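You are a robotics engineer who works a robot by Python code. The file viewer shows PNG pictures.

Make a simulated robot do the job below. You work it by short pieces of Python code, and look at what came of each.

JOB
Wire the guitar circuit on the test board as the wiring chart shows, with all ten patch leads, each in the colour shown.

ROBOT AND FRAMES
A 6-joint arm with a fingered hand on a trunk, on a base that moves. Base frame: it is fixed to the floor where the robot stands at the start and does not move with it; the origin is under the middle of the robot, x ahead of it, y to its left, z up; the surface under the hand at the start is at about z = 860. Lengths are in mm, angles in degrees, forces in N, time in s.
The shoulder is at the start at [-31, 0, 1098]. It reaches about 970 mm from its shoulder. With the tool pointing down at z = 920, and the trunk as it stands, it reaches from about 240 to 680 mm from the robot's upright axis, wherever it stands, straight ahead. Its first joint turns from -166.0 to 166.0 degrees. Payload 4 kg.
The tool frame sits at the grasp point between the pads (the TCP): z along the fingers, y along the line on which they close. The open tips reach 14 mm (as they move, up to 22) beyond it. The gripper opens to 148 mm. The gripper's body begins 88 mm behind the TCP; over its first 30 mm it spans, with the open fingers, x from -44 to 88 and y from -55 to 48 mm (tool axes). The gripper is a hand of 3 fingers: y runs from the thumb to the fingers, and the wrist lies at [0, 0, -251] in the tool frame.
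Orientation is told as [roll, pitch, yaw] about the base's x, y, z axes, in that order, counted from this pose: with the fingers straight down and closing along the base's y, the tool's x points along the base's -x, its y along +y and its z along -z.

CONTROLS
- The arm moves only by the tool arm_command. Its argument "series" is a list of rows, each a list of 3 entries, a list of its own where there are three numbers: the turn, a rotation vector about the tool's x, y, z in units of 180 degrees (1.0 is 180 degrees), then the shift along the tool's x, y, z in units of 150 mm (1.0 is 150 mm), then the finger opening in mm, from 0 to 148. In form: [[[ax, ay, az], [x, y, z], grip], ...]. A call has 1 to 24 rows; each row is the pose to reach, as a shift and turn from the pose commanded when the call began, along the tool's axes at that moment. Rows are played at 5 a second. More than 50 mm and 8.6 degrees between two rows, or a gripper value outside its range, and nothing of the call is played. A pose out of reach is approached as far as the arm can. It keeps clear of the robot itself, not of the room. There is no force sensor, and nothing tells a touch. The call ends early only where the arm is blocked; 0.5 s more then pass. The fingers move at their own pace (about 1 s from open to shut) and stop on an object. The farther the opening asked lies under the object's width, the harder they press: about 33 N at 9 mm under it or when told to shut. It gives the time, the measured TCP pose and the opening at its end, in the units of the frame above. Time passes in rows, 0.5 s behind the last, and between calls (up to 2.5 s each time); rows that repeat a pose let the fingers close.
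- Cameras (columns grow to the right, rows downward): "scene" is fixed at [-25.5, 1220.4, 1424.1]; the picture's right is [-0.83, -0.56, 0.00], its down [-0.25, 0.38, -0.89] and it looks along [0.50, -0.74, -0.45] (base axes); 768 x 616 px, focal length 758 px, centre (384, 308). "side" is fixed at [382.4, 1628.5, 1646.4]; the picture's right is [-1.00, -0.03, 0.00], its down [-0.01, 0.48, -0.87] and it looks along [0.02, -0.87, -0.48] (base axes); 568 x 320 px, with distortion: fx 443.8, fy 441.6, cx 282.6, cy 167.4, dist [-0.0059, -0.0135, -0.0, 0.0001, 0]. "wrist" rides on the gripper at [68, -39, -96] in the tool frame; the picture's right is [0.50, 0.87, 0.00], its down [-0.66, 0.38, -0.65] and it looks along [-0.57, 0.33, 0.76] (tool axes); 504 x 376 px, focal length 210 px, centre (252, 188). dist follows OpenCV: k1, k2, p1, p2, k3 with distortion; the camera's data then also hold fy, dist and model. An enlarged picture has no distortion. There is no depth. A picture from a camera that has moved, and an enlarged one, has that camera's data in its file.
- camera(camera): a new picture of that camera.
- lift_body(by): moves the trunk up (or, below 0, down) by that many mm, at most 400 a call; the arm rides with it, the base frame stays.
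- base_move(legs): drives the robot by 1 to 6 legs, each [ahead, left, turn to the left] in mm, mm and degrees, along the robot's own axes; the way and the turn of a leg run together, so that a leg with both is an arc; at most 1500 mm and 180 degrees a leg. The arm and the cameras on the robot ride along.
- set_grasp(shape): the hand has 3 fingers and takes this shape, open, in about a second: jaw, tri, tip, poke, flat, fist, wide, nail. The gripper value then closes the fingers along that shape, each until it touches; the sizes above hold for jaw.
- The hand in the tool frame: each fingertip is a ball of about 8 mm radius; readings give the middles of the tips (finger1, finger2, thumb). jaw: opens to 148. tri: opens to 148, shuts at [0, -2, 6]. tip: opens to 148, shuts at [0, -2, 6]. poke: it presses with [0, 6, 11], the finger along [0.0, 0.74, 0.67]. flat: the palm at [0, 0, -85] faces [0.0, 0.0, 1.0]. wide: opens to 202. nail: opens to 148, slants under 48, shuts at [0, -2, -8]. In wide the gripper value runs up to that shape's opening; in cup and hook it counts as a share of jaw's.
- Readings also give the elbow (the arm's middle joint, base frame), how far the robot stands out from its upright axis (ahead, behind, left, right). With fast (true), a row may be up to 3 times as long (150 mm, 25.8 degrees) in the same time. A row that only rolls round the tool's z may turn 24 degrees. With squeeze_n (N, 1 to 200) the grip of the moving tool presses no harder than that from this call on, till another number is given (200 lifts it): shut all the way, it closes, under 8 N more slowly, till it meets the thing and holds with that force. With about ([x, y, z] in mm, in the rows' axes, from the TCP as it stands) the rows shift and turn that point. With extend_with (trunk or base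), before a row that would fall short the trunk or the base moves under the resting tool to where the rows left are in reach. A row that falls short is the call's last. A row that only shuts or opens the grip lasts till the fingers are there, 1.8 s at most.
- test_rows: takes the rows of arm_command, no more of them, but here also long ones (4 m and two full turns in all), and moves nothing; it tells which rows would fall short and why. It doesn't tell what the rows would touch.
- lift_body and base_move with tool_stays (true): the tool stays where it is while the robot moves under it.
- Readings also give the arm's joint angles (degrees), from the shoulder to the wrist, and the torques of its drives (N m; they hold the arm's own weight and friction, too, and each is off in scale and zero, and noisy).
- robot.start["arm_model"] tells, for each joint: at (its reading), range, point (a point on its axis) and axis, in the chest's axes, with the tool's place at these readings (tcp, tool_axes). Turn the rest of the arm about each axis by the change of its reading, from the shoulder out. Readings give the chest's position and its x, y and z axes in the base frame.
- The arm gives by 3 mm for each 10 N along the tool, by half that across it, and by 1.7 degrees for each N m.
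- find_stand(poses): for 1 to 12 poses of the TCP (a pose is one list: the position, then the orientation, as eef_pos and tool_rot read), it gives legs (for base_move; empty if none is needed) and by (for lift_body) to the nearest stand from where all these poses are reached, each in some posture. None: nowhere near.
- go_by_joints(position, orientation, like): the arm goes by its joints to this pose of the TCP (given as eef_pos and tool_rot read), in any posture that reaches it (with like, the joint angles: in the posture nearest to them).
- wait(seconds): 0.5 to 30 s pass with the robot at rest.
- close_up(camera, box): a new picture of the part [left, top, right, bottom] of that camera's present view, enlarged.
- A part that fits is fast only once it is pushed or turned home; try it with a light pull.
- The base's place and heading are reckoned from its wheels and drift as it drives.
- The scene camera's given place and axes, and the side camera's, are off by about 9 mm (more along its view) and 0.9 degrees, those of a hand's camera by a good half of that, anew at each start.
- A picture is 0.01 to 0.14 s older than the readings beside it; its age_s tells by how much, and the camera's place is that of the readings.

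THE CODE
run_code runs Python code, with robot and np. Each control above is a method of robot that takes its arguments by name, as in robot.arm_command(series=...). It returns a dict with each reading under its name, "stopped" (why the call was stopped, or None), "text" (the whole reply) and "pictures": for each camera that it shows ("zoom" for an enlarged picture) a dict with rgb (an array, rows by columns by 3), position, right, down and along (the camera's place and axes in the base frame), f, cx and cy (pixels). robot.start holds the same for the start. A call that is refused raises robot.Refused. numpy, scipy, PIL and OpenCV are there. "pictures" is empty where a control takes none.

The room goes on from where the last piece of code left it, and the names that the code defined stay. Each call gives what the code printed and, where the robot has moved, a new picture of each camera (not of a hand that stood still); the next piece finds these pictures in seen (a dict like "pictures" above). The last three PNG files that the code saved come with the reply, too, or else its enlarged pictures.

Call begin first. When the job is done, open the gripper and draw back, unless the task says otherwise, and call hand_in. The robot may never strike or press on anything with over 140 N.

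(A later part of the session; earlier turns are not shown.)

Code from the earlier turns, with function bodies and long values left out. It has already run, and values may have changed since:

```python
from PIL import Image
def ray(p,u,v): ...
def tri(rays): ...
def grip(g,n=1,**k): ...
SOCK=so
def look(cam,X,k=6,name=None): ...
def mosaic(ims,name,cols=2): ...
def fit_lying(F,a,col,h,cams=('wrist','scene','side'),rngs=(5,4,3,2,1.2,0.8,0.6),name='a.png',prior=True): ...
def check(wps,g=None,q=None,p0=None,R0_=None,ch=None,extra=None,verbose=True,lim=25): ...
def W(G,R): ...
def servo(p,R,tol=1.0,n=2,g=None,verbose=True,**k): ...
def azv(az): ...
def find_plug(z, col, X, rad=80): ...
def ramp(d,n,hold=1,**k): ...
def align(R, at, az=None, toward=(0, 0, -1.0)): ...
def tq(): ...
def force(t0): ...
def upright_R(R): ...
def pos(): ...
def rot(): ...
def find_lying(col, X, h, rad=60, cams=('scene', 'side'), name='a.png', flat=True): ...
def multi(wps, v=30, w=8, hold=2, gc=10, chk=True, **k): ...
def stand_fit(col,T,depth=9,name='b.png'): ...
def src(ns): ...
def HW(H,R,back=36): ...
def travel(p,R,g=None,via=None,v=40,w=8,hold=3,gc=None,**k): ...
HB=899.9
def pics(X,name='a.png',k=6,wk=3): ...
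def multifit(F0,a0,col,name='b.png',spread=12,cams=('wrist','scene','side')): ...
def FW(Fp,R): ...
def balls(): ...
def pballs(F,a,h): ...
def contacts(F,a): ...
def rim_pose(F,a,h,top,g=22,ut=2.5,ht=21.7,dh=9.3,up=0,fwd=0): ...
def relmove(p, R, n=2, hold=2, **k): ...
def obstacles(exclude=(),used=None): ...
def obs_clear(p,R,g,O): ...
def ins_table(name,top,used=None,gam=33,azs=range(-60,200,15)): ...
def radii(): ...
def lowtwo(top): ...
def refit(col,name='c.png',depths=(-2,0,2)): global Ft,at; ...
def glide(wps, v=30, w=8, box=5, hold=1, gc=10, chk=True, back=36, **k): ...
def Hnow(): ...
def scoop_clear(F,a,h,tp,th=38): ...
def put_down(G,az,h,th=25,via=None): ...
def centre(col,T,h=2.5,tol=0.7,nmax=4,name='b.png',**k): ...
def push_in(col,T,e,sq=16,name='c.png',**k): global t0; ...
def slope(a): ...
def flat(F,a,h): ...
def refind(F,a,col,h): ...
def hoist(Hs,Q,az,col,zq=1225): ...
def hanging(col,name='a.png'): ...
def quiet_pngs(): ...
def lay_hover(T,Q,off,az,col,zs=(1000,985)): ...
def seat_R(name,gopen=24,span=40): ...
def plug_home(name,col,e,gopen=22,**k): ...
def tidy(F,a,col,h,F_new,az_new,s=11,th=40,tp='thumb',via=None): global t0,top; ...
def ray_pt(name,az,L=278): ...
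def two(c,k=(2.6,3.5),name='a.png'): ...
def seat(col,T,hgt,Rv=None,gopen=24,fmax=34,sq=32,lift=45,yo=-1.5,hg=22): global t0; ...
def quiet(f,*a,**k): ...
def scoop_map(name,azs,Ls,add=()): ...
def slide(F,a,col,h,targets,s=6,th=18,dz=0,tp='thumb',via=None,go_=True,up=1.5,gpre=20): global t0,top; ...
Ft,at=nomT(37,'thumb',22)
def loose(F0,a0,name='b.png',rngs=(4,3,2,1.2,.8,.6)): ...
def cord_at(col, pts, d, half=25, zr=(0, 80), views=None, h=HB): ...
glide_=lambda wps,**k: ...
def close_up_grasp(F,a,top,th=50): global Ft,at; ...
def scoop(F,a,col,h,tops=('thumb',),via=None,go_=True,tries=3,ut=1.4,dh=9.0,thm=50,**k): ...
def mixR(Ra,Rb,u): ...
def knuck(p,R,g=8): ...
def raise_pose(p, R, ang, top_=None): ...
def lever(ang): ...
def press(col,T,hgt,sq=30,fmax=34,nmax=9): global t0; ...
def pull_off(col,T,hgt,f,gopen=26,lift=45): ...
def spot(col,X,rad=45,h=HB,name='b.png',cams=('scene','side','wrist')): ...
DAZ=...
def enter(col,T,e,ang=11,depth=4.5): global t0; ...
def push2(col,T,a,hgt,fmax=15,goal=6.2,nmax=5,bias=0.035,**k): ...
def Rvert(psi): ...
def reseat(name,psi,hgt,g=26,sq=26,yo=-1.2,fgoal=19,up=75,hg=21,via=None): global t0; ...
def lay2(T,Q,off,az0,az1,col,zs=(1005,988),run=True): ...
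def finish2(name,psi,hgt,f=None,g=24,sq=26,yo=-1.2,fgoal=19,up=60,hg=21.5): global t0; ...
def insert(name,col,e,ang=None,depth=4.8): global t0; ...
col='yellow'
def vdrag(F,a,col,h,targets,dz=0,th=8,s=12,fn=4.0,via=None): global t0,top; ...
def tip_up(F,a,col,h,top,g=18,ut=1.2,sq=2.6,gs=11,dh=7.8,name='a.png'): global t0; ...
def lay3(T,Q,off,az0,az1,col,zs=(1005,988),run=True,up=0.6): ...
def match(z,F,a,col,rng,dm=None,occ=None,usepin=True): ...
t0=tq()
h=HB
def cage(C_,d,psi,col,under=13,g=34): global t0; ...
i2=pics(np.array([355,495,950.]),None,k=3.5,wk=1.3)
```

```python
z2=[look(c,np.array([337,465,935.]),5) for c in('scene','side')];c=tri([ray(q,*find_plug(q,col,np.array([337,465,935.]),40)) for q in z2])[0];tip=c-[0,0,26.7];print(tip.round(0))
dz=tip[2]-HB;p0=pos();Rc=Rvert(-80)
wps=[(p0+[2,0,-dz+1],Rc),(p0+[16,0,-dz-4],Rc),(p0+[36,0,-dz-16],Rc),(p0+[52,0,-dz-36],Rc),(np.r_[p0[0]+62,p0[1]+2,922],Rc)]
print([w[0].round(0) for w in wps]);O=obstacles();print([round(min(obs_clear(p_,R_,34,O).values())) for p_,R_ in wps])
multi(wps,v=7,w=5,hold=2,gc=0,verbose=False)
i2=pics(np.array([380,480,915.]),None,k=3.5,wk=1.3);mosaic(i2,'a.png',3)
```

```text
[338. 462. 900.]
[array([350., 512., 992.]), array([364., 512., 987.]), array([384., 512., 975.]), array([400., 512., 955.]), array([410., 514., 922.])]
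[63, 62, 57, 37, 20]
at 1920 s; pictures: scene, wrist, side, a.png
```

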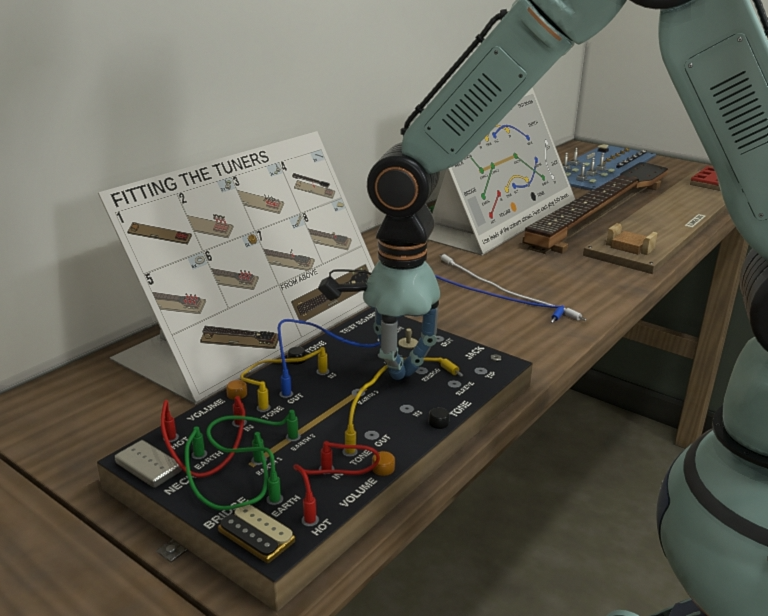

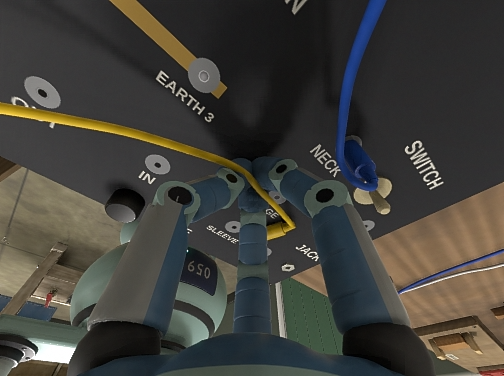

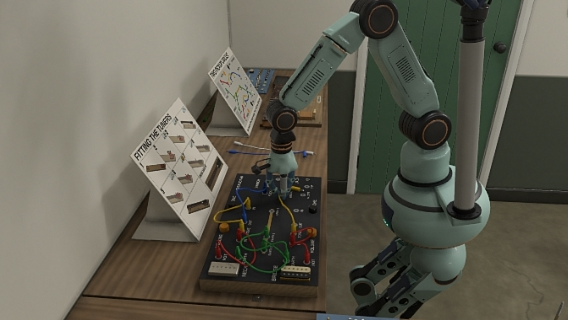

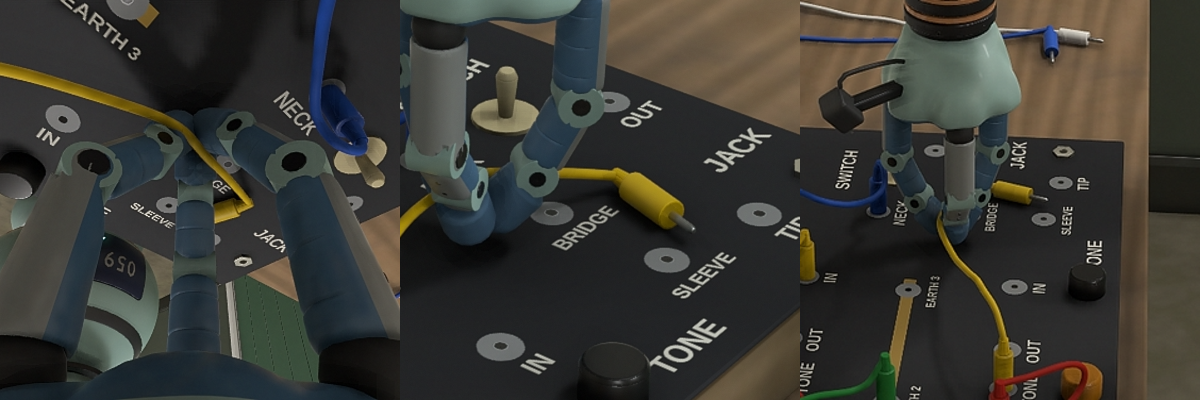

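```python
ramp([0,0,-4],1,hold=1);grip(14,1,squeeze_n=200);grip(32,2);ramp([0,0,70],6,hold=3)
F,a=find_lying(col,(372,455),h+6,50,('scene','side'),'b.png');F,a=flat(F,a,h)
print(F.round(1),scoop_clear(F,a,h,'thumb',44));two(np.array([390,540,915.]))
```

```text
fit F [368.02 481.46 905.91] a [-0.93  0.37 -0.  ] [[28, 16, 0, 0], [28, 16, 0, 0]] 0.22
az 158
clear {'SW_NECK': 10}
[368.  481.5 905.9] 10
at 1925 s; pictures: scene, wrist, side, b.png, a.png
```

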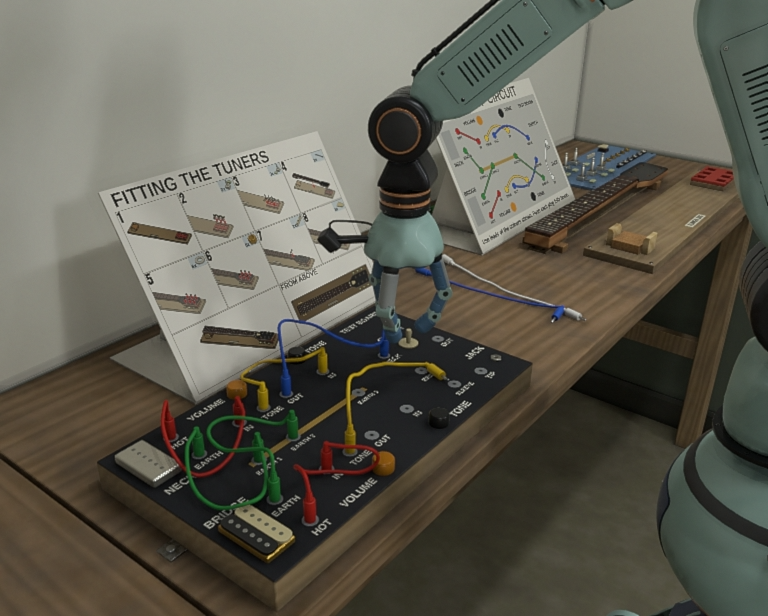

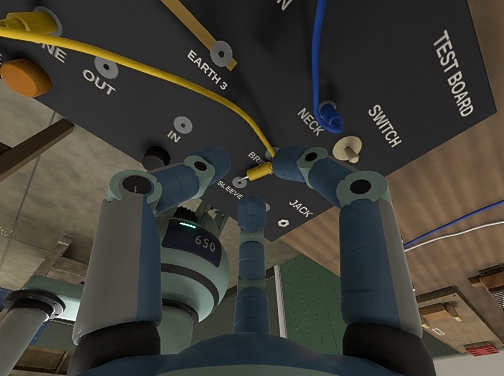

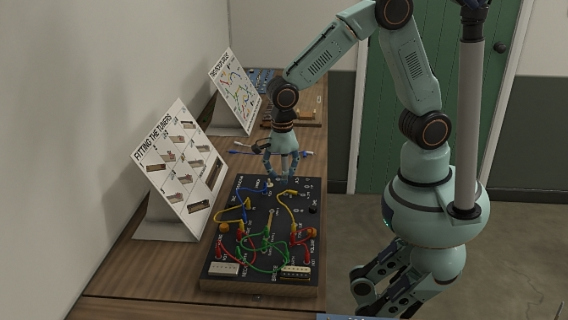

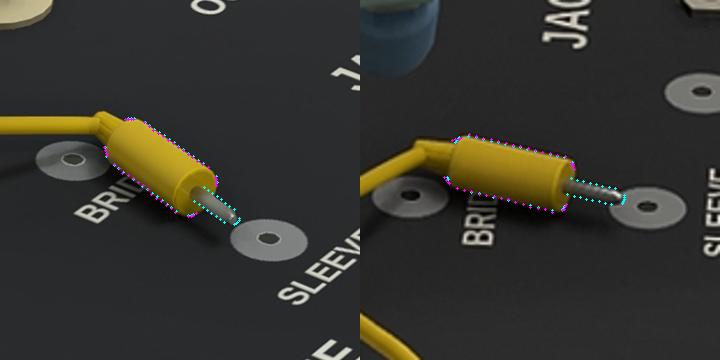

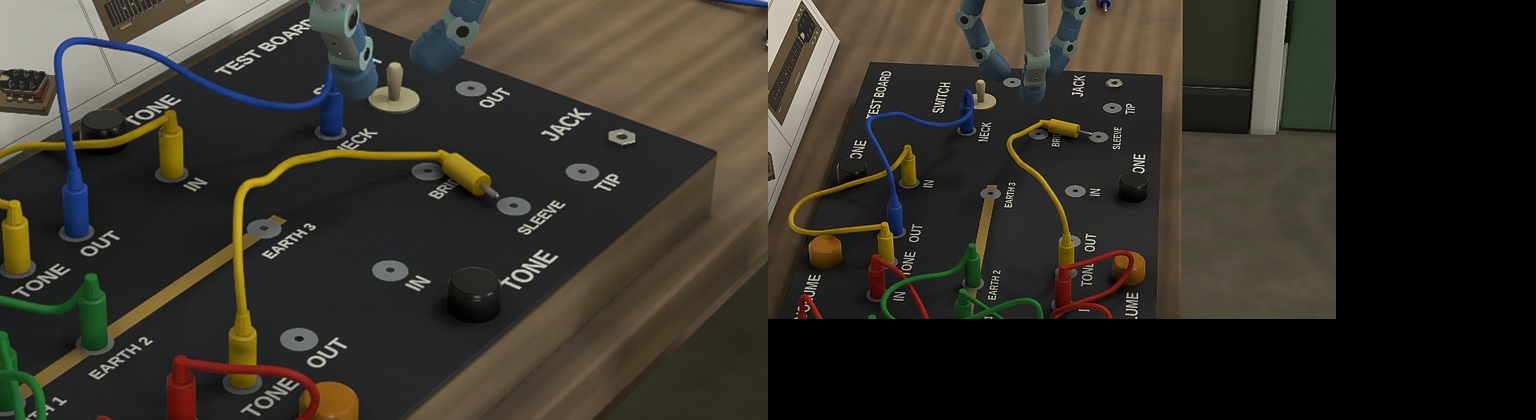

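```python
print(DAZ)
F,a,ok=scoop(F,a,col,h,thm=42,dh=9.3,via=[pos()+[0,0,50]]);print(ok)
```

```text
0
top thumb [ -5.  21. 111.   8.  54.  23.]
fit F [367.45 481.9  905.91] a [-0.93  0.38 -0.  ] [[28, 15, 0, 0]] 0.15
fit F [368.94 482.28 905.9 ] a [-0.93  0.37 -0.  ] [[9, 4, 0, 0]] 0.03
 pressed 8.5 [[-27.0, -17.0, 10.0], [-27.5, 17.4, 9.1], [0.5, 0.8, 19.0]]
F [367.1 481.  905.3] slope 8.3 az 152.6 [[18, 11, 0, 0], [14, 7, 0, 0], [16, 6, 0, 0]] 0.23
  s [23.  27.7 -0.5] dist [19.8 13.6 14.1] gaps [ 84.  88. 188.] angle to tool 64 r [16.5 16.1 15.7]
F [365.6 483.4 905.4] slope 24.6 az 159.9 [[22, 12, 0, 0], [16, 12, 0, 0], [12, 5, 0, 0]] 0.19
  s [23.4 22.7  1.6] dist [16.9 19.4 13.6] gaps [120. 136. 104.] angle to tool 47 r [16.2 15.9 16.6]
 tipped, force 12.8, tips at 8.9
 closed 9.9 [[-19.7, -13.0, 11.2], [-21.2, 17.9, 11.0], [5.5, 1.0, 19.3]]
F [366.4 478.1 902.7] slope 13.5 az 152.1 [[10, 0, 0, 0], [0, 3, 0, 0], [10, 7, 0, 0]] 0.27
  s [19.5 23.9 -1.6] dist [19.7 11.6 17.5] gaps [ 86.  69. 205.] angle to tool 58 r [13.9 15.5 14.7]
try 0 sank
fit F [366.45 478.1  905.9 ] a [-0.88  0.47  0.  ] [[0, 0, 0, 0]] 0.0
stop: plug not found or no room
False
at 1935 s; pictures: scene, wrist, side, c.png, a.png
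```

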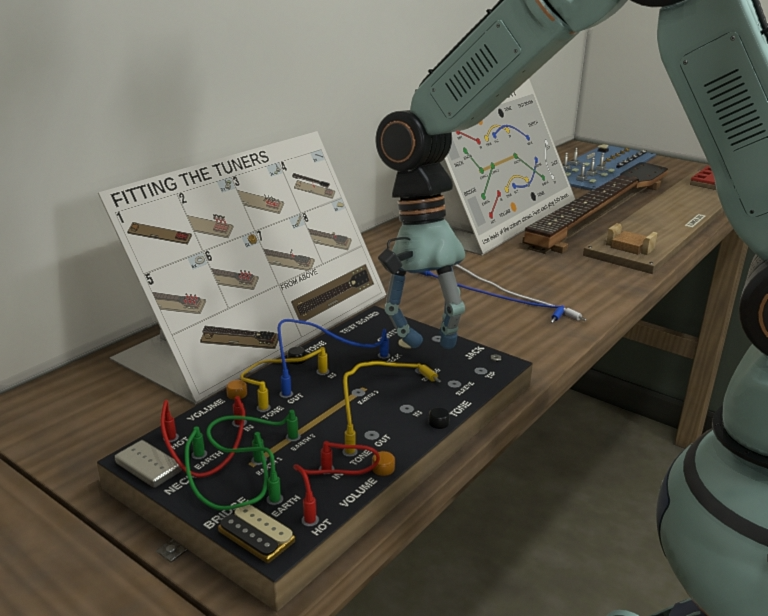

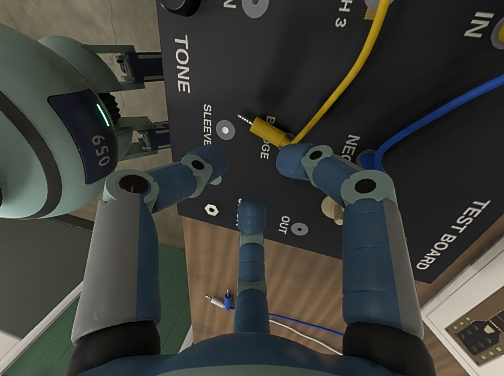

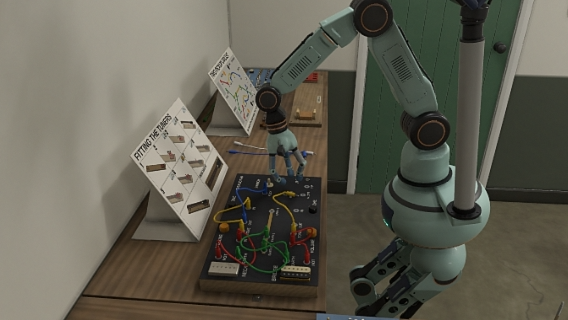

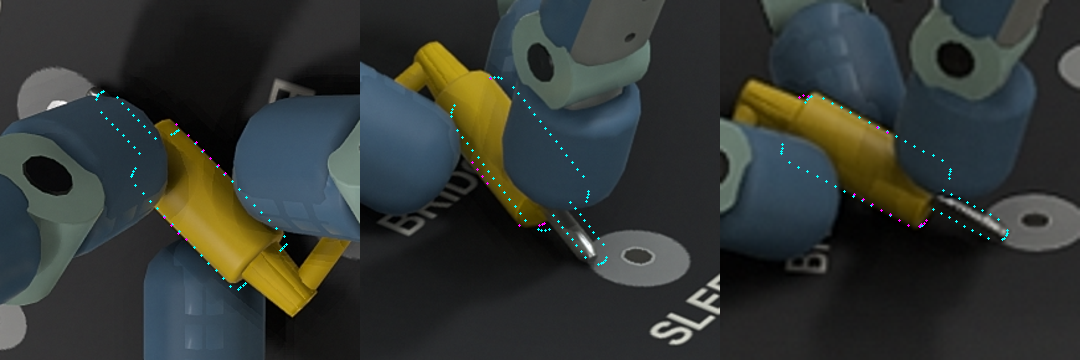

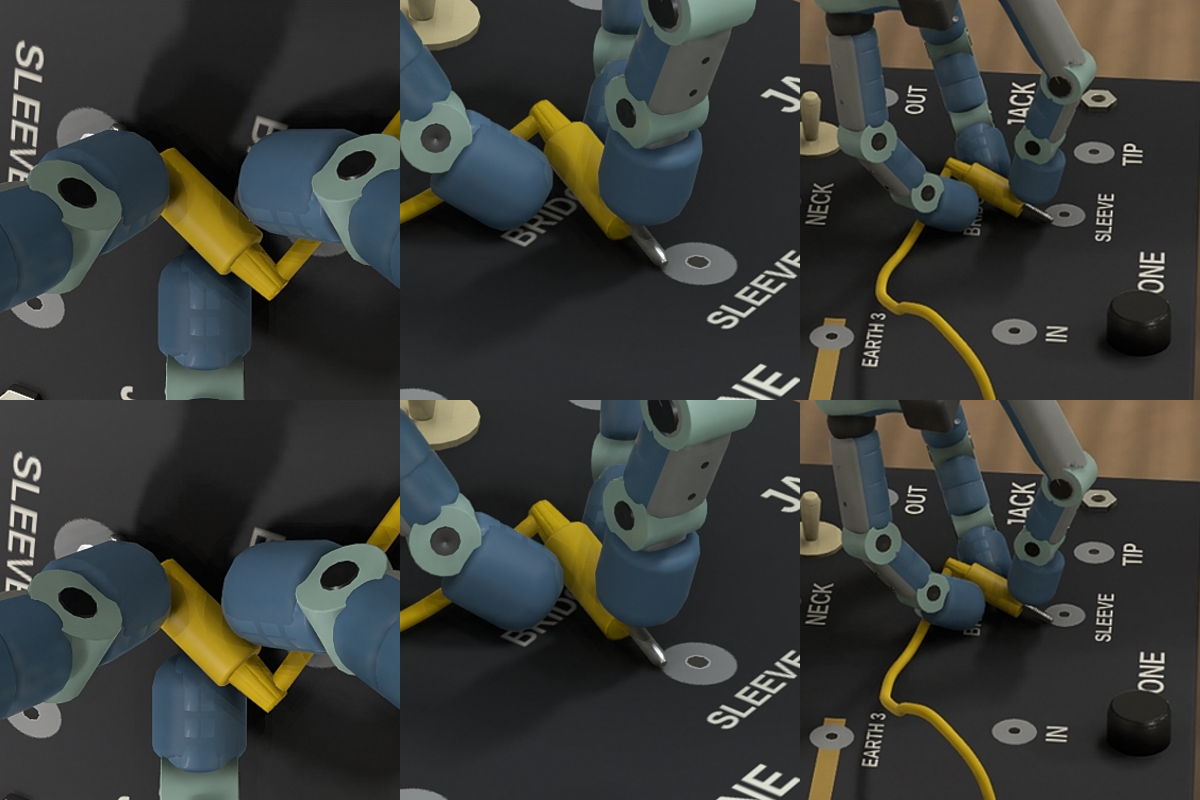

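```python
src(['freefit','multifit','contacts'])
F,a=find_lying(col,(385,490),h+6,40,('wrist','scene','side'),'b.png');F,a=flat(F,a,h);print(F.round(1),scoop_clear(F,a,h,'thumb',42),scoop_clear(F,a,h,'thumb',38))
Image.new('RGB',(8,8)).save('a.png');Image.new('RGB',(8,8)).save('c.png')
```

```text
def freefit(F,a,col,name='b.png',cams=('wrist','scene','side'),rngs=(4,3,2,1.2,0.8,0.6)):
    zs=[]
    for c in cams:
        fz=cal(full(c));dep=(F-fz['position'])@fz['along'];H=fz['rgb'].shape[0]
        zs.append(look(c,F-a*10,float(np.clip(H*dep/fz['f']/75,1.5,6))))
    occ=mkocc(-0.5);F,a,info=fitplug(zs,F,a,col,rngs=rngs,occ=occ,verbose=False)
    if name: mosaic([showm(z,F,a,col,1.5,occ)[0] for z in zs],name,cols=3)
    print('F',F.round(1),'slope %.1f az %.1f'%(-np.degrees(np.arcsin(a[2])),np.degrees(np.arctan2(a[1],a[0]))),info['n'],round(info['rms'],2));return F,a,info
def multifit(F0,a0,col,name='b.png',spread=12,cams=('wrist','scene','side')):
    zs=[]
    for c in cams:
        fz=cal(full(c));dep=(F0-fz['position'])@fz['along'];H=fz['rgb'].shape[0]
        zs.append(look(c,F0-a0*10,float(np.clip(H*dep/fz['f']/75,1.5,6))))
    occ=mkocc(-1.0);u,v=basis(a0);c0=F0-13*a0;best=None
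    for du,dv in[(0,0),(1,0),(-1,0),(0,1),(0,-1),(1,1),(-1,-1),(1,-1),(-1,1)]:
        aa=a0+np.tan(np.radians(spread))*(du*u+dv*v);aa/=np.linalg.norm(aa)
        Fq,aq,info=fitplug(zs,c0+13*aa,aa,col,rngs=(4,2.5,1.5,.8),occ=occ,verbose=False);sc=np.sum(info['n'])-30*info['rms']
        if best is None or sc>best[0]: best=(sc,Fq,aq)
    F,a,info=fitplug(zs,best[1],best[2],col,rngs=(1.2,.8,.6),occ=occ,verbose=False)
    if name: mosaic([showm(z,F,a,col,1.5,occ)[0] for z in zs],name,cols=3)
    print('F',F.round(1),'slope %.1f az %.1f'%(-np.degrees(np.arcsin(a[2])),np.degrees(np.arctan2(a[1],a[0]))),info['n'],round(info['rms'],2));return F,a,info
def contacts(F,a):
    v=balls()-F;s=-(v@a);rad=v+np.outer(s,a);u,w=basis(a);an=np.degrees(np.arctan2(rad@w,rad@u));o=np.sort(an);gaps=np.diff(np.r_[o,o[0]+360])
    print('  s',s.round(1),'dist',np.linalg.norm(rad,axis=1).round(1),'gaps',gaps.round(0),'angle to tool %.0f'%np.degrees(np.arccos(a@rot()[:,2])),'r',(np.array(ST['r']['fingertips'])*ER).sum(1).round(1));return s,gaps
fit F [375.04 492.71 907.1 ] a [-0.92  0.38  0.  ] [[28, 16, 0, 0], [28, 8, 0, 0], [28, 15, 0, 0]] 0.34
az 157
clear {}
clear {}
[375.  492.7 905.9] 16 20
at 1935 s; pictures: b.png, a.png, c.png
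```

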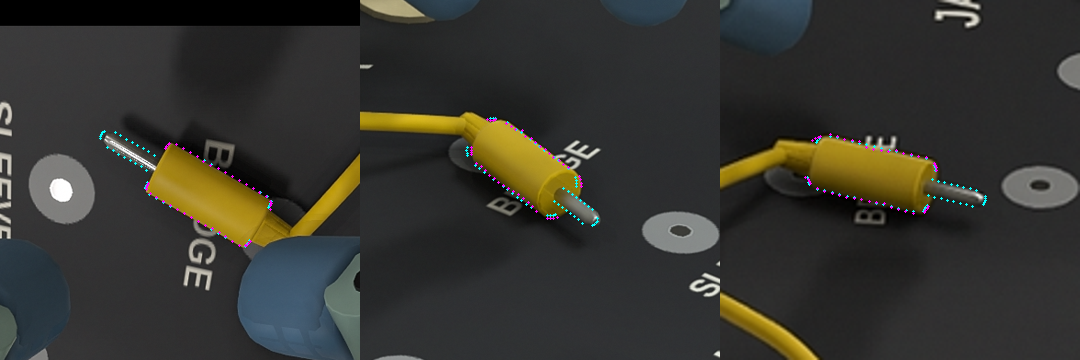

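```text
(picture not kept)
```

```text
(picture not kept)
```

```python
def tip_up(F,a,col,h,top,g=18,ut=1.2,sq=2.6,gs=11,dh=7.8,name='a.png'):
    global t0
    kw=dict(g=g,ut=ut,ht=20.3,dh=dh);it={'f1':0,'f2':1,'thumb':2}[top]
    relmove(*rim_pose(F,a,h,top,up=11,**kw),n=3,g=g,squeeze_n=200)
    F1,a1,info=fit_lying(F,a,col,h+6,cams=['wrist'],name=None)
    if np.sum(info['n'])>=13 and np.linalg.norm(F1-F)<4: F=F+(F1-F)*(1 if np.sum(info['n'])>=20 else .6)
    t0=tq();relmove(*rim_pose(F,a,h,top,up=-1.0,**kw),hold=1)
    for i in range(4):
        f=force(t0)[2]
        if f>7 or (f>3.5 and lowtwo(top)[:,2].mean()<h+11): break
        ramp([0,0,-1.3],1,hold=0)
    print(' pressed %.1f'%f,pballs(F,a,h));d=np.r_[a[:2],0]/np.linalg.norm(a[:2]);b=np.radians(12)
    for i in range(4):
        ramp(d*(3.9 if i==0 else 1.3)+[0,0,-0.5 if i==0 else 0],2 if i==0 else 1,hold=0)
        F2,a2,info=multifit(F+d*1.5,d*np.cos(b)-[0,0,np.sin(b)],col,name=None,spread=7);s,gp=contacts(F2,a2)
        if slope(a2)>13 or s[it]<-4.5: break
    i1=pics(F-a*8,None)
    if slope(a2)<11: mosaic(i1,name,3);return F2,a2,'slipped' if s[it]<-4.5 else 'stuck'
    f=force(t0)[2];hb=lowtwo(top)[:,2].mean()-h;print(' tipped, force %.1f, tips at %.1f'%(f,hb))
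    if f<7: ramp([0,0,-1.2-np.clip(hb-10.5,0,1.5)],1,hold=0)
    grip(gs,1,squeeze_n=sq);print(' closed %.1f'%force(t0)[2],pballs(F,a,h))
    F2,a2,info=multifit(F2,a2,col,name='c.png',spread=6);s,gp=contacts(F2,a2);i2=pics(F-a*8,None);mosaic(i1+i2,name,3)
    if gp.max()>181 and np.sum(info['n'])>=35: return F2,a2,'sank'
    return F2,a2,'ok'
F,a,ok=refind(F,a,col,h);print(ok)
if ok: F,a,ok=scoop(F,a,col,h,thm=44,dh=9.3,go_=False);print(ok)
```

```text
fit F [374.07 491.74 905.9 ] a [-0.92  0.38  0.  ] [[28, 16, 0, 0]] 0.13
True
fit F [375.42 491.68 905.9 ] a [-0.92  0.4   0.  ] [[14, 4, 0, 0]] 0.07
 pressed 4.6 [[-27.7, -18.9, 11.9], [-28.0, 17.0, 10.9], [1.5, -1.3, 19.8]]
F [373.  492.4 905.6] slope 16.0 az 156.8 [[24, 7, 0, 0], [16, 12, 0, 0], [19, 6, 0, 0]] 0.23
  s [25.9 26.   0.2] dist [19.6 15.4 14.6] gaps [ 87. 167. 106.] angle to tool 56 r [17.1 16.7 17. ]
 tipped, force 7.9, tips at 11.0
 closed 6.0 [[-21.8, -16.9, 11.8], [-22.6, 14.4, 10.9], [4.3, -2.3, 20.5]]
F [373.2 492.9 905.9] slope 12.9 az 154.9 [[16, 4, 0, 0], [12, 7, 0, 0], [16, 6, 0, 0]] 0.18
  s [23.7 25.7  0.9] dist [17.5 13.8 14.8] gaps [ 82. 178. 100.] angle to tool 60 r [14.3 15.4 15.6]
try 0 ok
tilt 44
tilt1 [15.2 14.6 14. ] [-0.7  0.5 -3.9]
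g8 [15.2 13.4 14. ]
tilt2 [15.2 13.4 13.4] [-0.7  0.6 -4.4] [15.2 16.1]
g5 [15.2 13.4 13.4]
lifted [12.6 12.1 10.3]
g2 [12.6 12.1 10.3]
F [375.5 495.1 927. ] slope 6.7 az 153.3 [[6, 7, 0, 0], [15, 8, 0, 0], [12, 11, 0, 0]] 0.14
  s [22.3 24.6 11.6] dist [15.5 12.8 15.3] gaps [ 95. 170.  95.] angle to tool 40 r [12.6 12.1 10.3]
True
at 1947 s; pictures: scene, wrist, side, a.png, b.png, c.png
```

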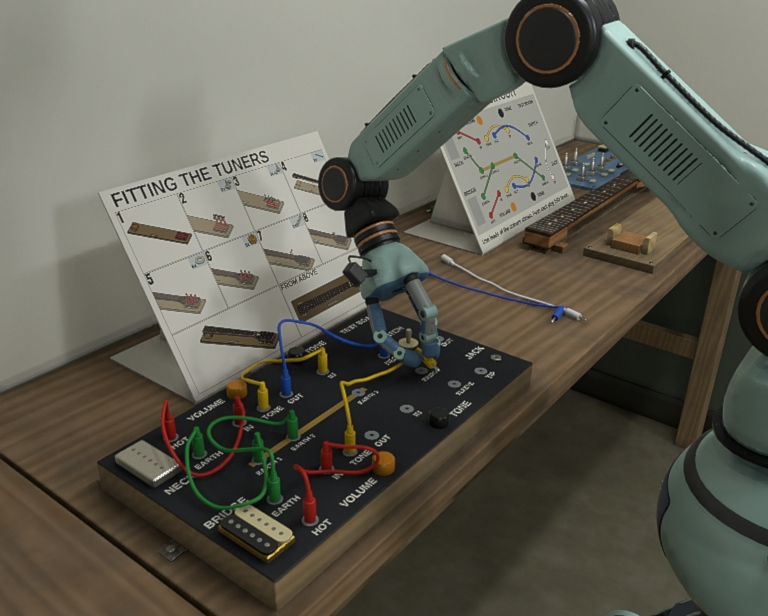

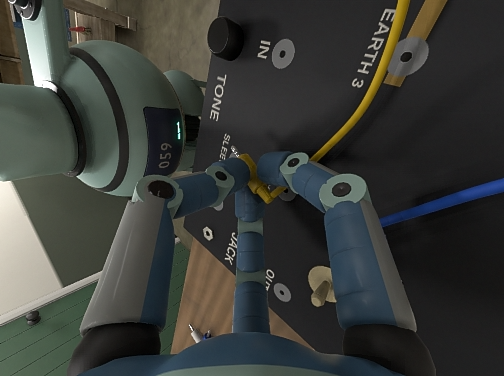

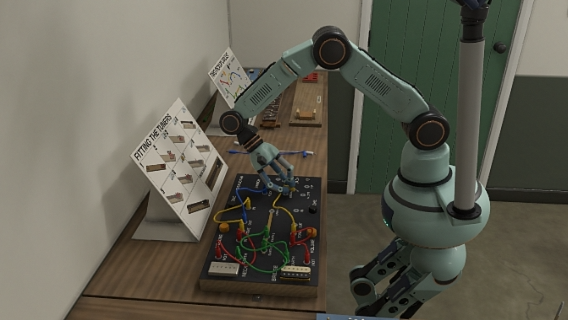

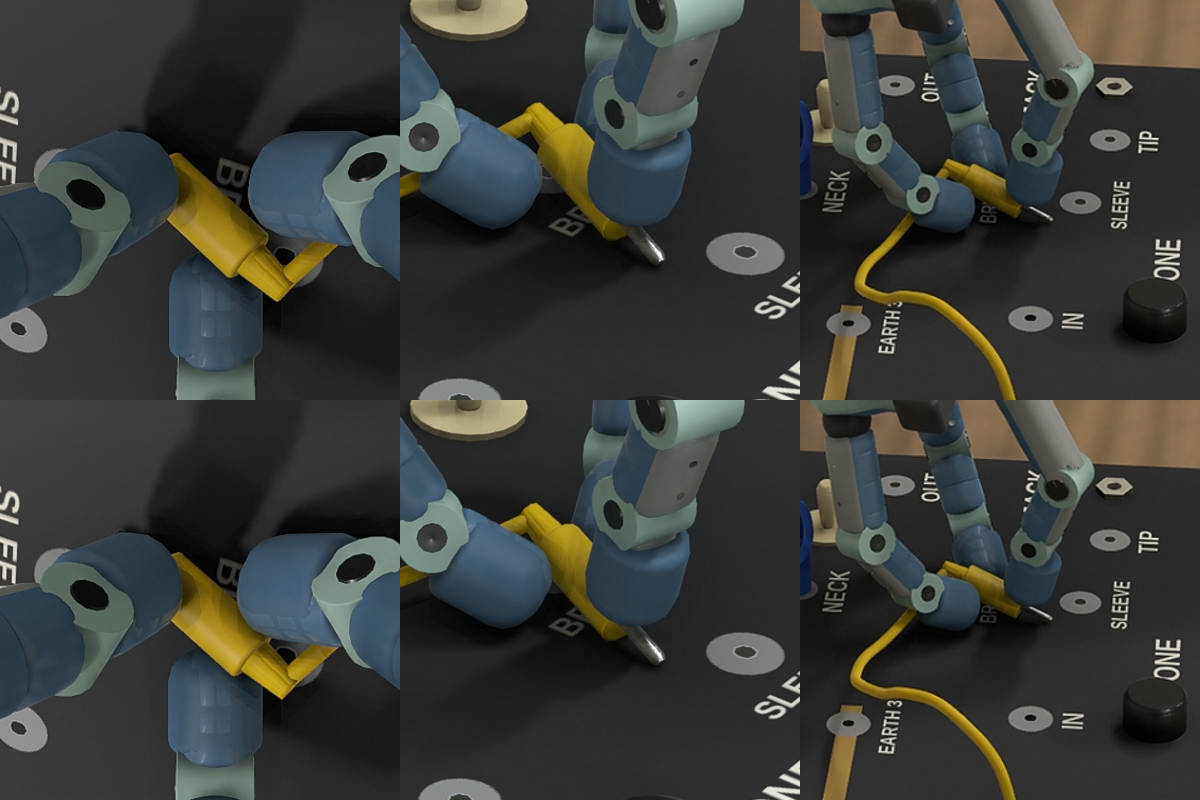

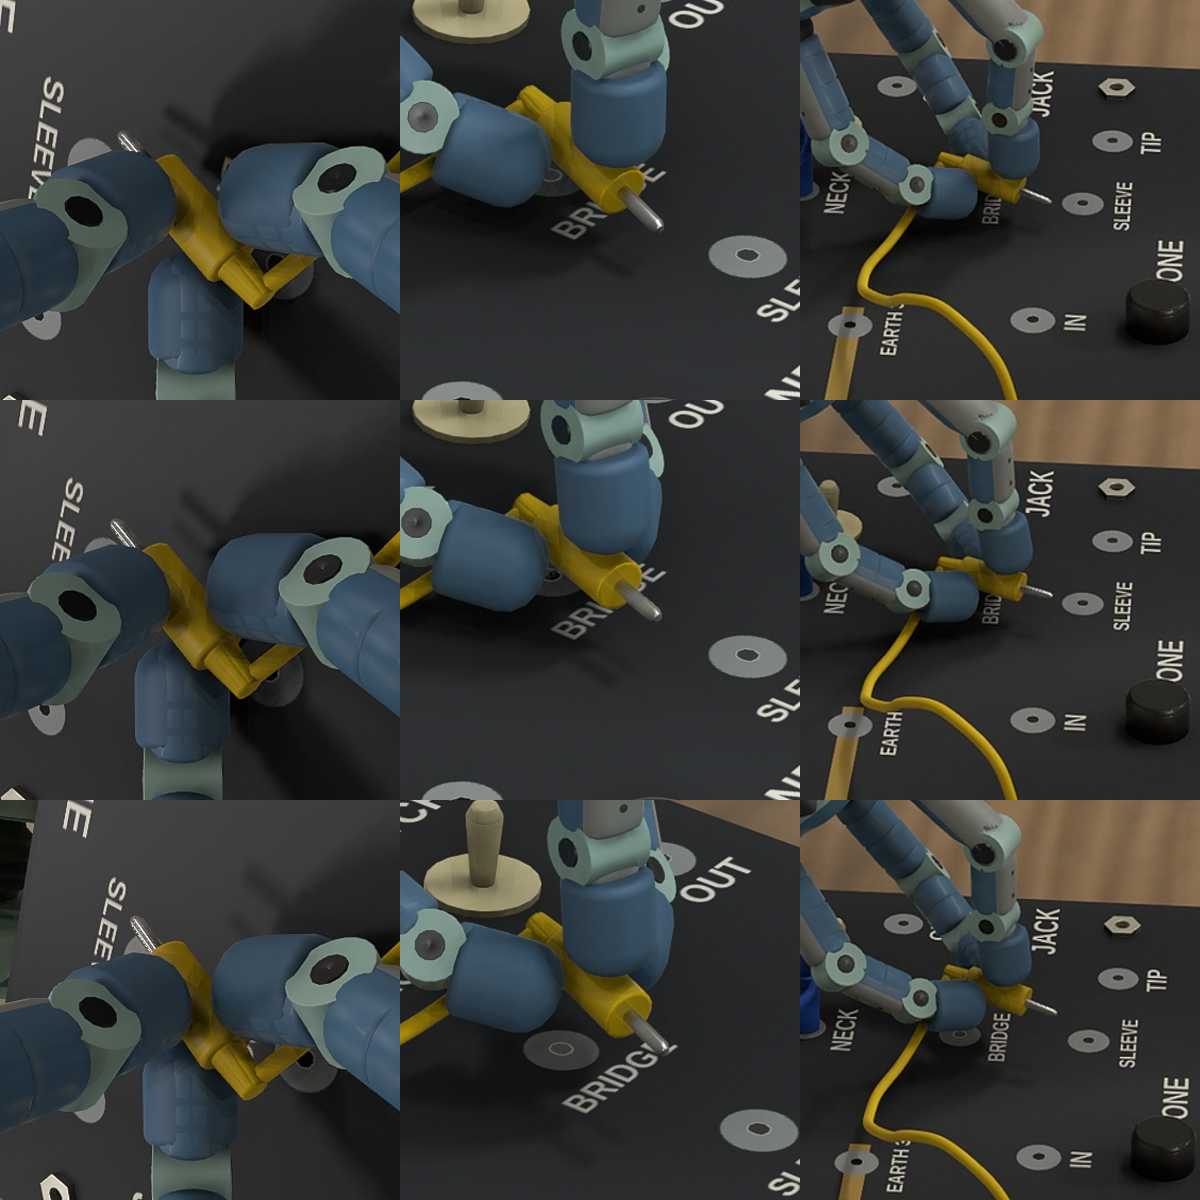

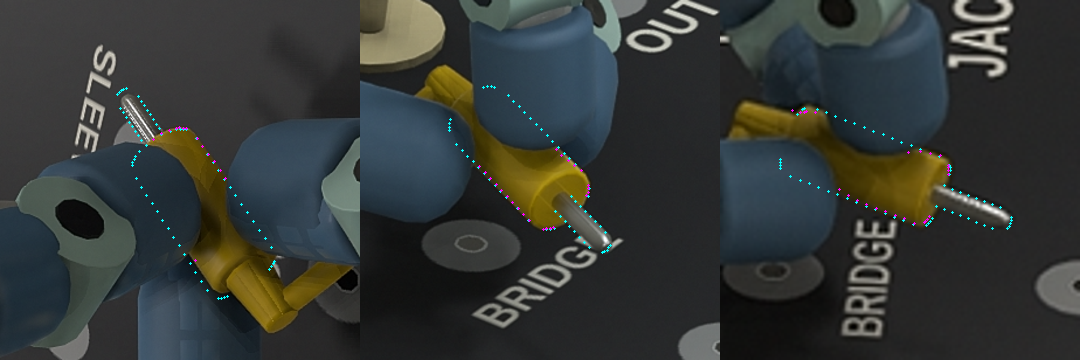

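```python
T=SOCK['BT_IN'];H0=Hnow();Rv0=upright_R(rot())
glide([HW(H0+[0,5,25],rot()),HW([400,515,985],mixR(rot(),Rv0,.6)),HW([395,535,1000],Rv0)],v=14,w=7,box=2,hold=2,squeeze_n=12);print(radii());refit(col)
gam=np.degrees(np.arccos(at[2]));print(gam);ins_table('BT_IN','thumb',gam=gam)
```

```text
[12.6 10.9 10.3]
F [378.7 547.2 974.6] slope 48.5 az 150.2 [[1, 6, 0, 0], [9, 12, 0, 0], [10, 5, 0, 0]] 0.27
  s [21.8 23.2 10.9] dist [14.3 13.6 15.9] gaps [ 97. 181.  82.] angle to tool 41 r [12.6 10.9 10.3]
41.425673970344896
BT_IN -60:ok -45:7(kBT)/9(kBT) -30:-3(kBT)/4(kBT) -15:-12(kBT)/0(kBT) 0:-12(kBT)/0(kBT) 15:-7(kBT)/2(kBT) 30:2(kBT)/7(kBT) 45:ok 60:ok 75:ok 90:8(kBT)/4(kBT) 105:9(kBT)/0(kBT) 120:10(kBT)/0(kBT) 135:14(kBT)/2(kBT) 150:18(kBT)/7(kBT) 165:ok 180:ok 195:ok
at 1949 s; pictures: scene, wrist, side, c.png
```

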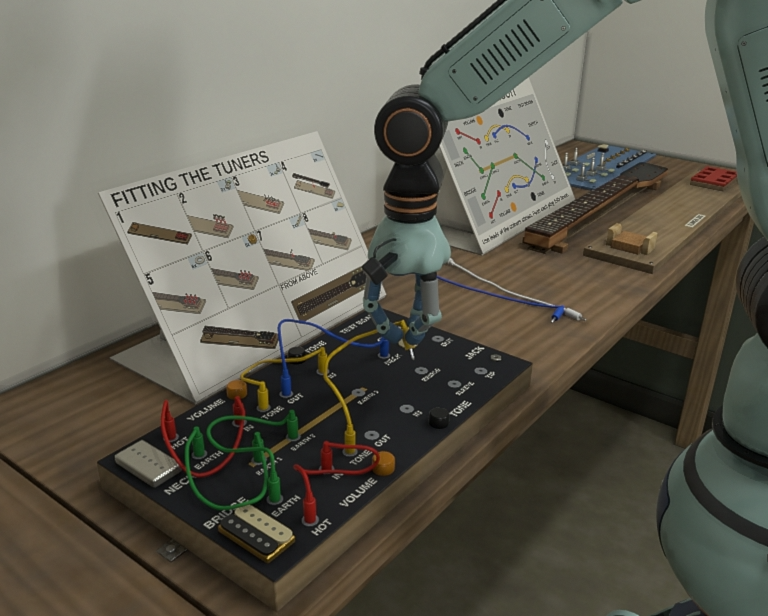

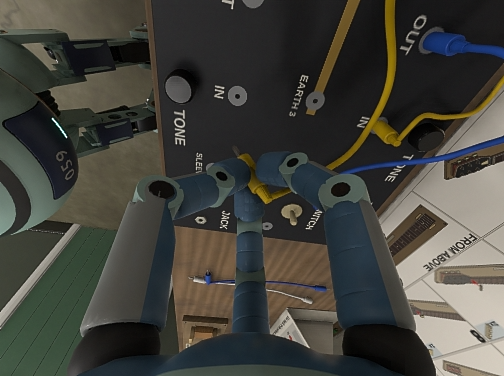

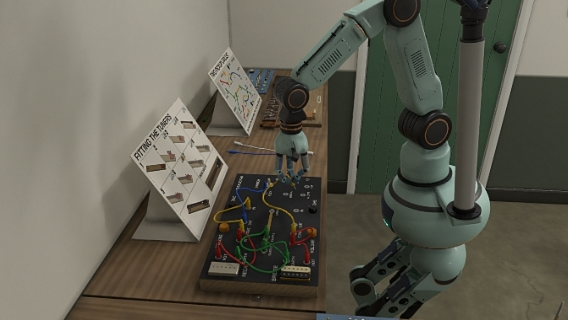

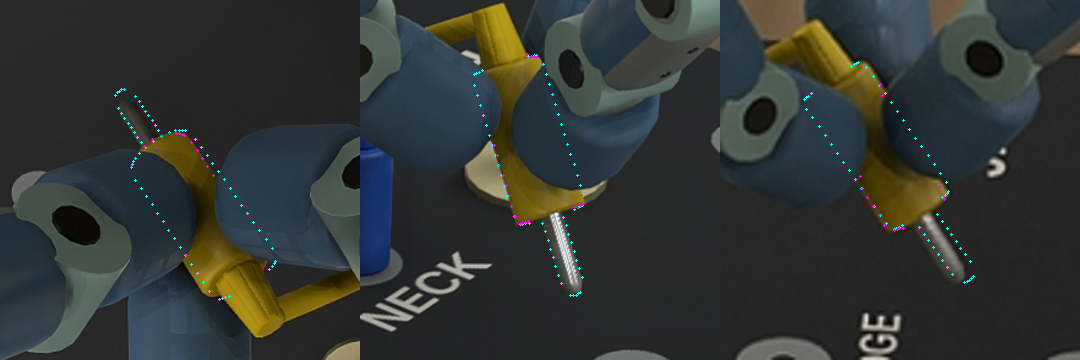

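```python
Ri=align(rot(),at,62);Rv1=upright_R(Ri);Rv0=rot()
wps=[HW([385,550,990],mixR(Rv0,Rv1,.5)),HW([378,560,985],Rv1),FW(T+[0,0,40],mixR(Rv1,Ri,.6)),FW(T+[0,0,25.7],Ri)]
ok,c,q=check(wps,g=10);O=obstacles(['BT_IN']);print([round(min(obs_clear(p_,R_,10,O).values())) for p_,R_ in wps]);assert ok
glide(wps,v=12,w=7,box=2,hold=2);print(radii())
F,a,e,ok=centre(col,T);print(ok,radii());two(T+[20,40,30])
```

```text
0 q [-21.   7. 119.  -5.  46.   2.]  {}
1 q [-21.   8. 119.  -5.  45. -44.]  {}
2 q [-12.   3. 134.  45.  24. -97.]  {}
3 q [  -2.    8.  143.   95.   35. -156.]  {'board': 24}
[59, 52, 38, 27]
[12.6 10.5  8.9]
tip-hole [ 6.4  0.6 14. ] a [ 0.16  0.04 -0.99] [24 26] 0.2 sd [0.19 0.43 0.11] shift [ 2.3  0.6 -0. ] 
tip-hole [ 0.4 -0.2  2.5] a [-0.01  0.03 -1.  ] [26 25] 0.16 sd [0.18 0.42 0.09] shift [-0.3 -0.5 -0.8] 
True [12.6 10.5  8.9]
at 1955 s; pictures: scene, wrist, side, b.png, a.png
```

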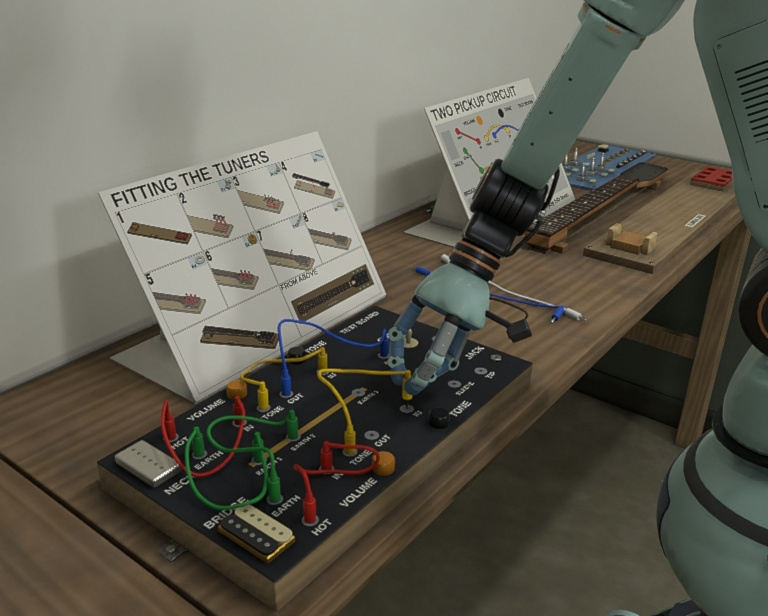

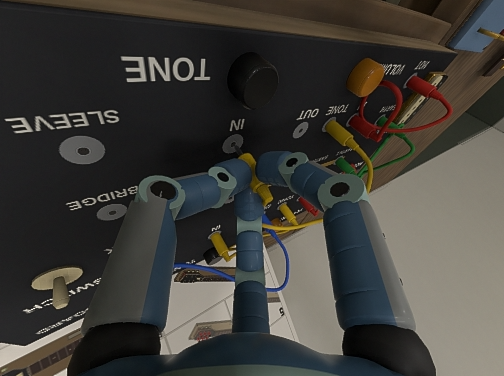

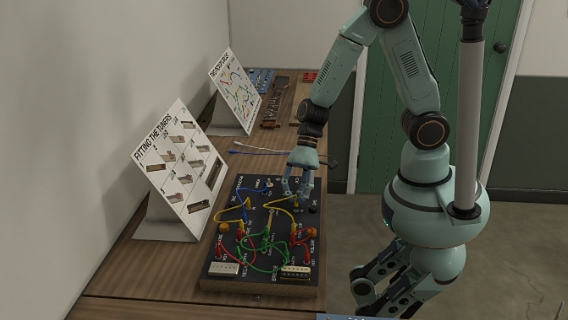

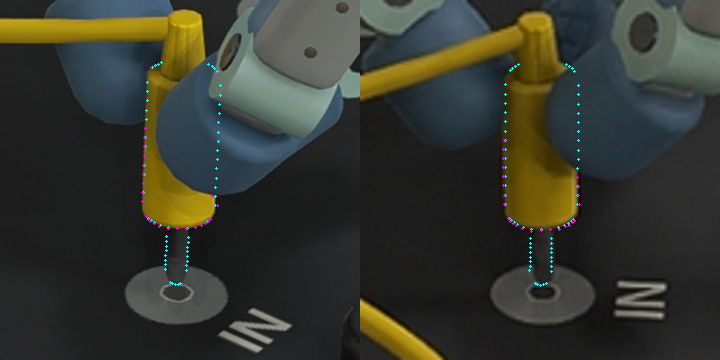

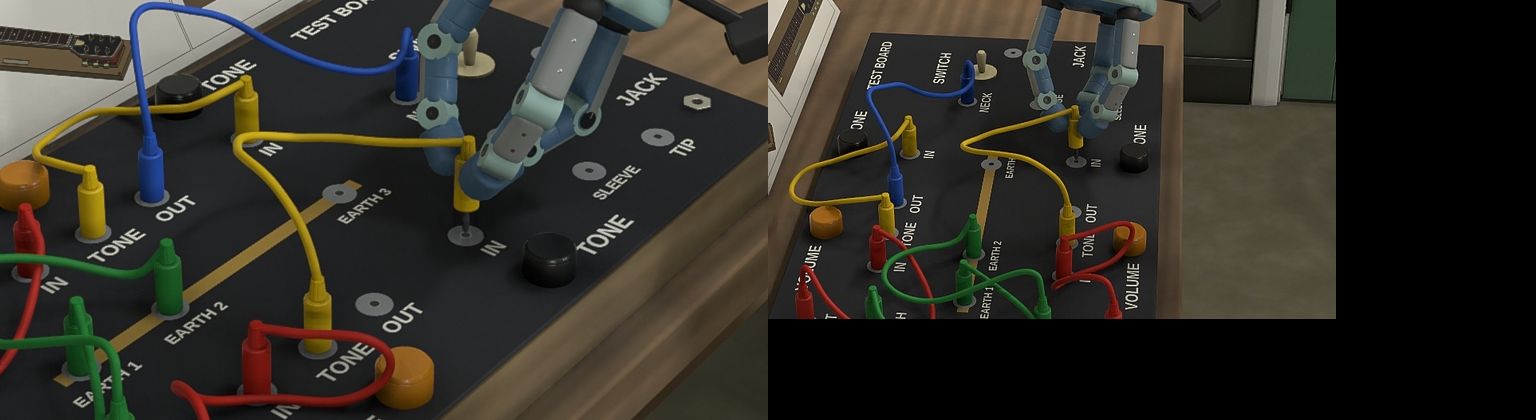

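```python
print(np.degrees(np.arccos(at[2])))
r_=insert('BT_IN',col,e,ang=20,depth=5.5);print(r_)
```

```text
33.670778209393795
tip-hole [-0.2  0.6 -3.4] a [-0.02  0.11 -0.99] [24 25 13] 0.15 [13.  10.5  8.1]
[ 0.1 -1.4  5. ]
  standing: front height 10.27 a [-0.01  0.1  -0.99] [[12, 13, 0, 0], [12, 13, 0, 0]] 0.16
  standing: front height 9.37 a [-0.05  0.08 -1.  ] [[10, 13, 0, 0], [10, 14, 0, 0]] 0.16
[-1.5  2.1  0. ] [13.   9.8  8.1]
  standing: front height 7.53 a [-0.03  0.07 -1.  ] [[5, 13, 0, 0], [8, 13, 0, 0]] 0.12
   force [-0.8  1.7  2.4] [13.   9.8  6.8]
  standing: front height 6.21 a [ 0.04  0.04 -1.  ] [[5, 13, 0, 0], [8, 13, 0, 0]] 0.12
   force [-0.4  1.1  8.5] [13.   9.8  6.8]
  standing: front height 4.65 a [ 0.02  0.01 -1.  ] [[8, 13, 0, 0], [8, 14, 0, 0]] 0.16
   force [-0.9  0.4 13.3] [13.2 10.2  6.8]
(array([ 0.02,  0.01, -1.  ]), np.float64(4.6506606868999825), array([-0.89,  0.41, 13.26]))
at 1960 s; pictures: scene, wrist, side, a.png, b.png, c.png
```

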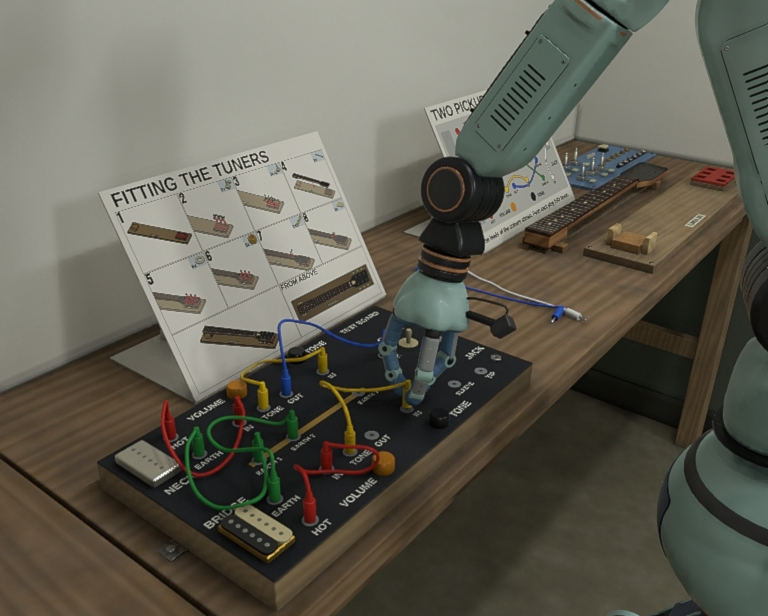

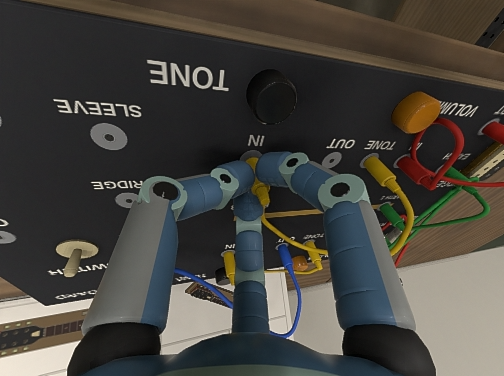

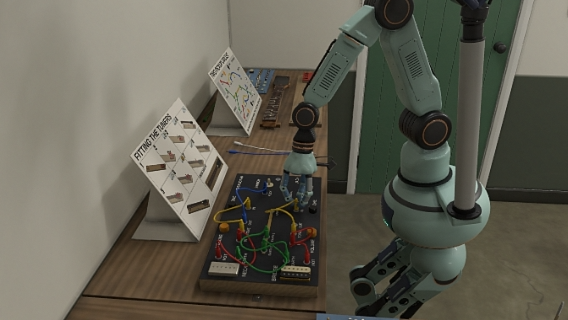

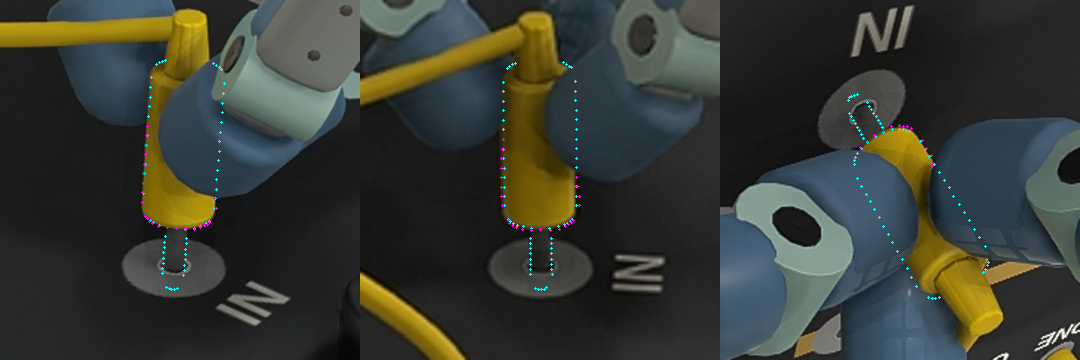

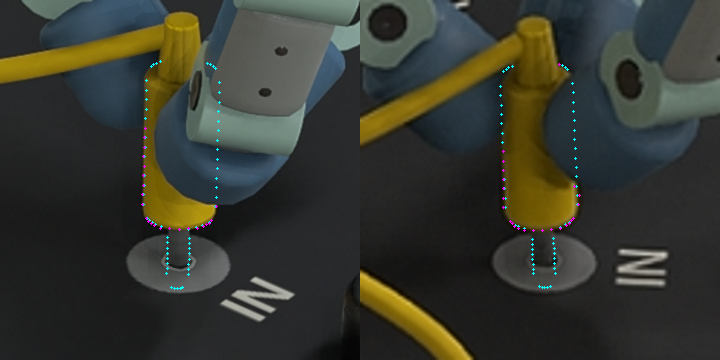

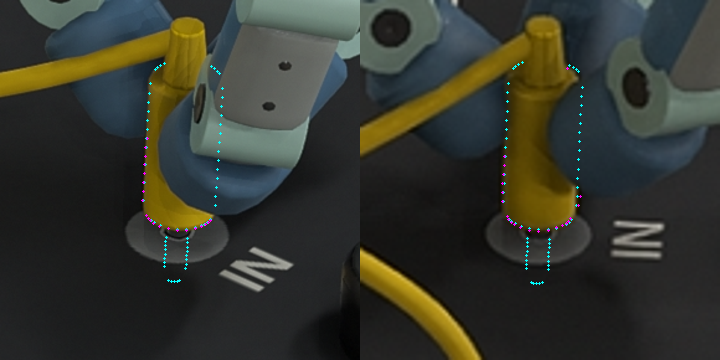

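```python
a,hgt,f=r_
r=finish2('BT_IN',60,hgt,f)
stand_fit('yellow',SOCK['BV_TONE'],13.7,name='c.png')
```

```text
BT_IN {}
 grip [-0.3  0.3 -2.8] [12.1 10.3 10.1]
  standing: front height 4.25 a [-0.   -0.01 -1.  ] [[0, 13, 0, 0], [7, 13, 0, 0]] 0.12
   force [-0.7 -0.8 17.9] slip 0.5 [12.1 10.2 10.1]
  standing: front height 1.78 a [ 0.02 -0.   -1.  ] [[0, 13, 0, 0], [7, 13, 0, 0]] 0.08
   force [-0.6 -0.4 17.2] slip 1.3 [12.1 10.2 10.1]
  standing: front height 0.36 a [ 0.03 -0.   -1.  ] [[0, 13, 0, 0], [7, 13, 0, 0]] 0.08
   force [ 0.5  0.2 16. ] slip 1.7 [12.1 10.2 10.1]
  standing: front height 0.14 a [ 0.02 -0.   -1.  ] [[0, 12, 0, 0], [7, 13, 0, 0]] 0.08
   force [ 0.5  0.3 22.4] slip 1.7 [12.1 10.2 10.1]
   pull 2.1   pull -2.2
  standing: front height 0.05 a [ 0.01 -0.02 -1.  ] [[28, 21, 0, 0], [28, 21, 0, 0]] 0.19
  standing: front height 0.35 a [ 0.01 -0.   -1.  ] [[22, 21, 0, 0], [20, 11, 0, 0]] 0.14
at 1975 s; pictures: scene, wrist, side, b.png, a.png, c.png
```

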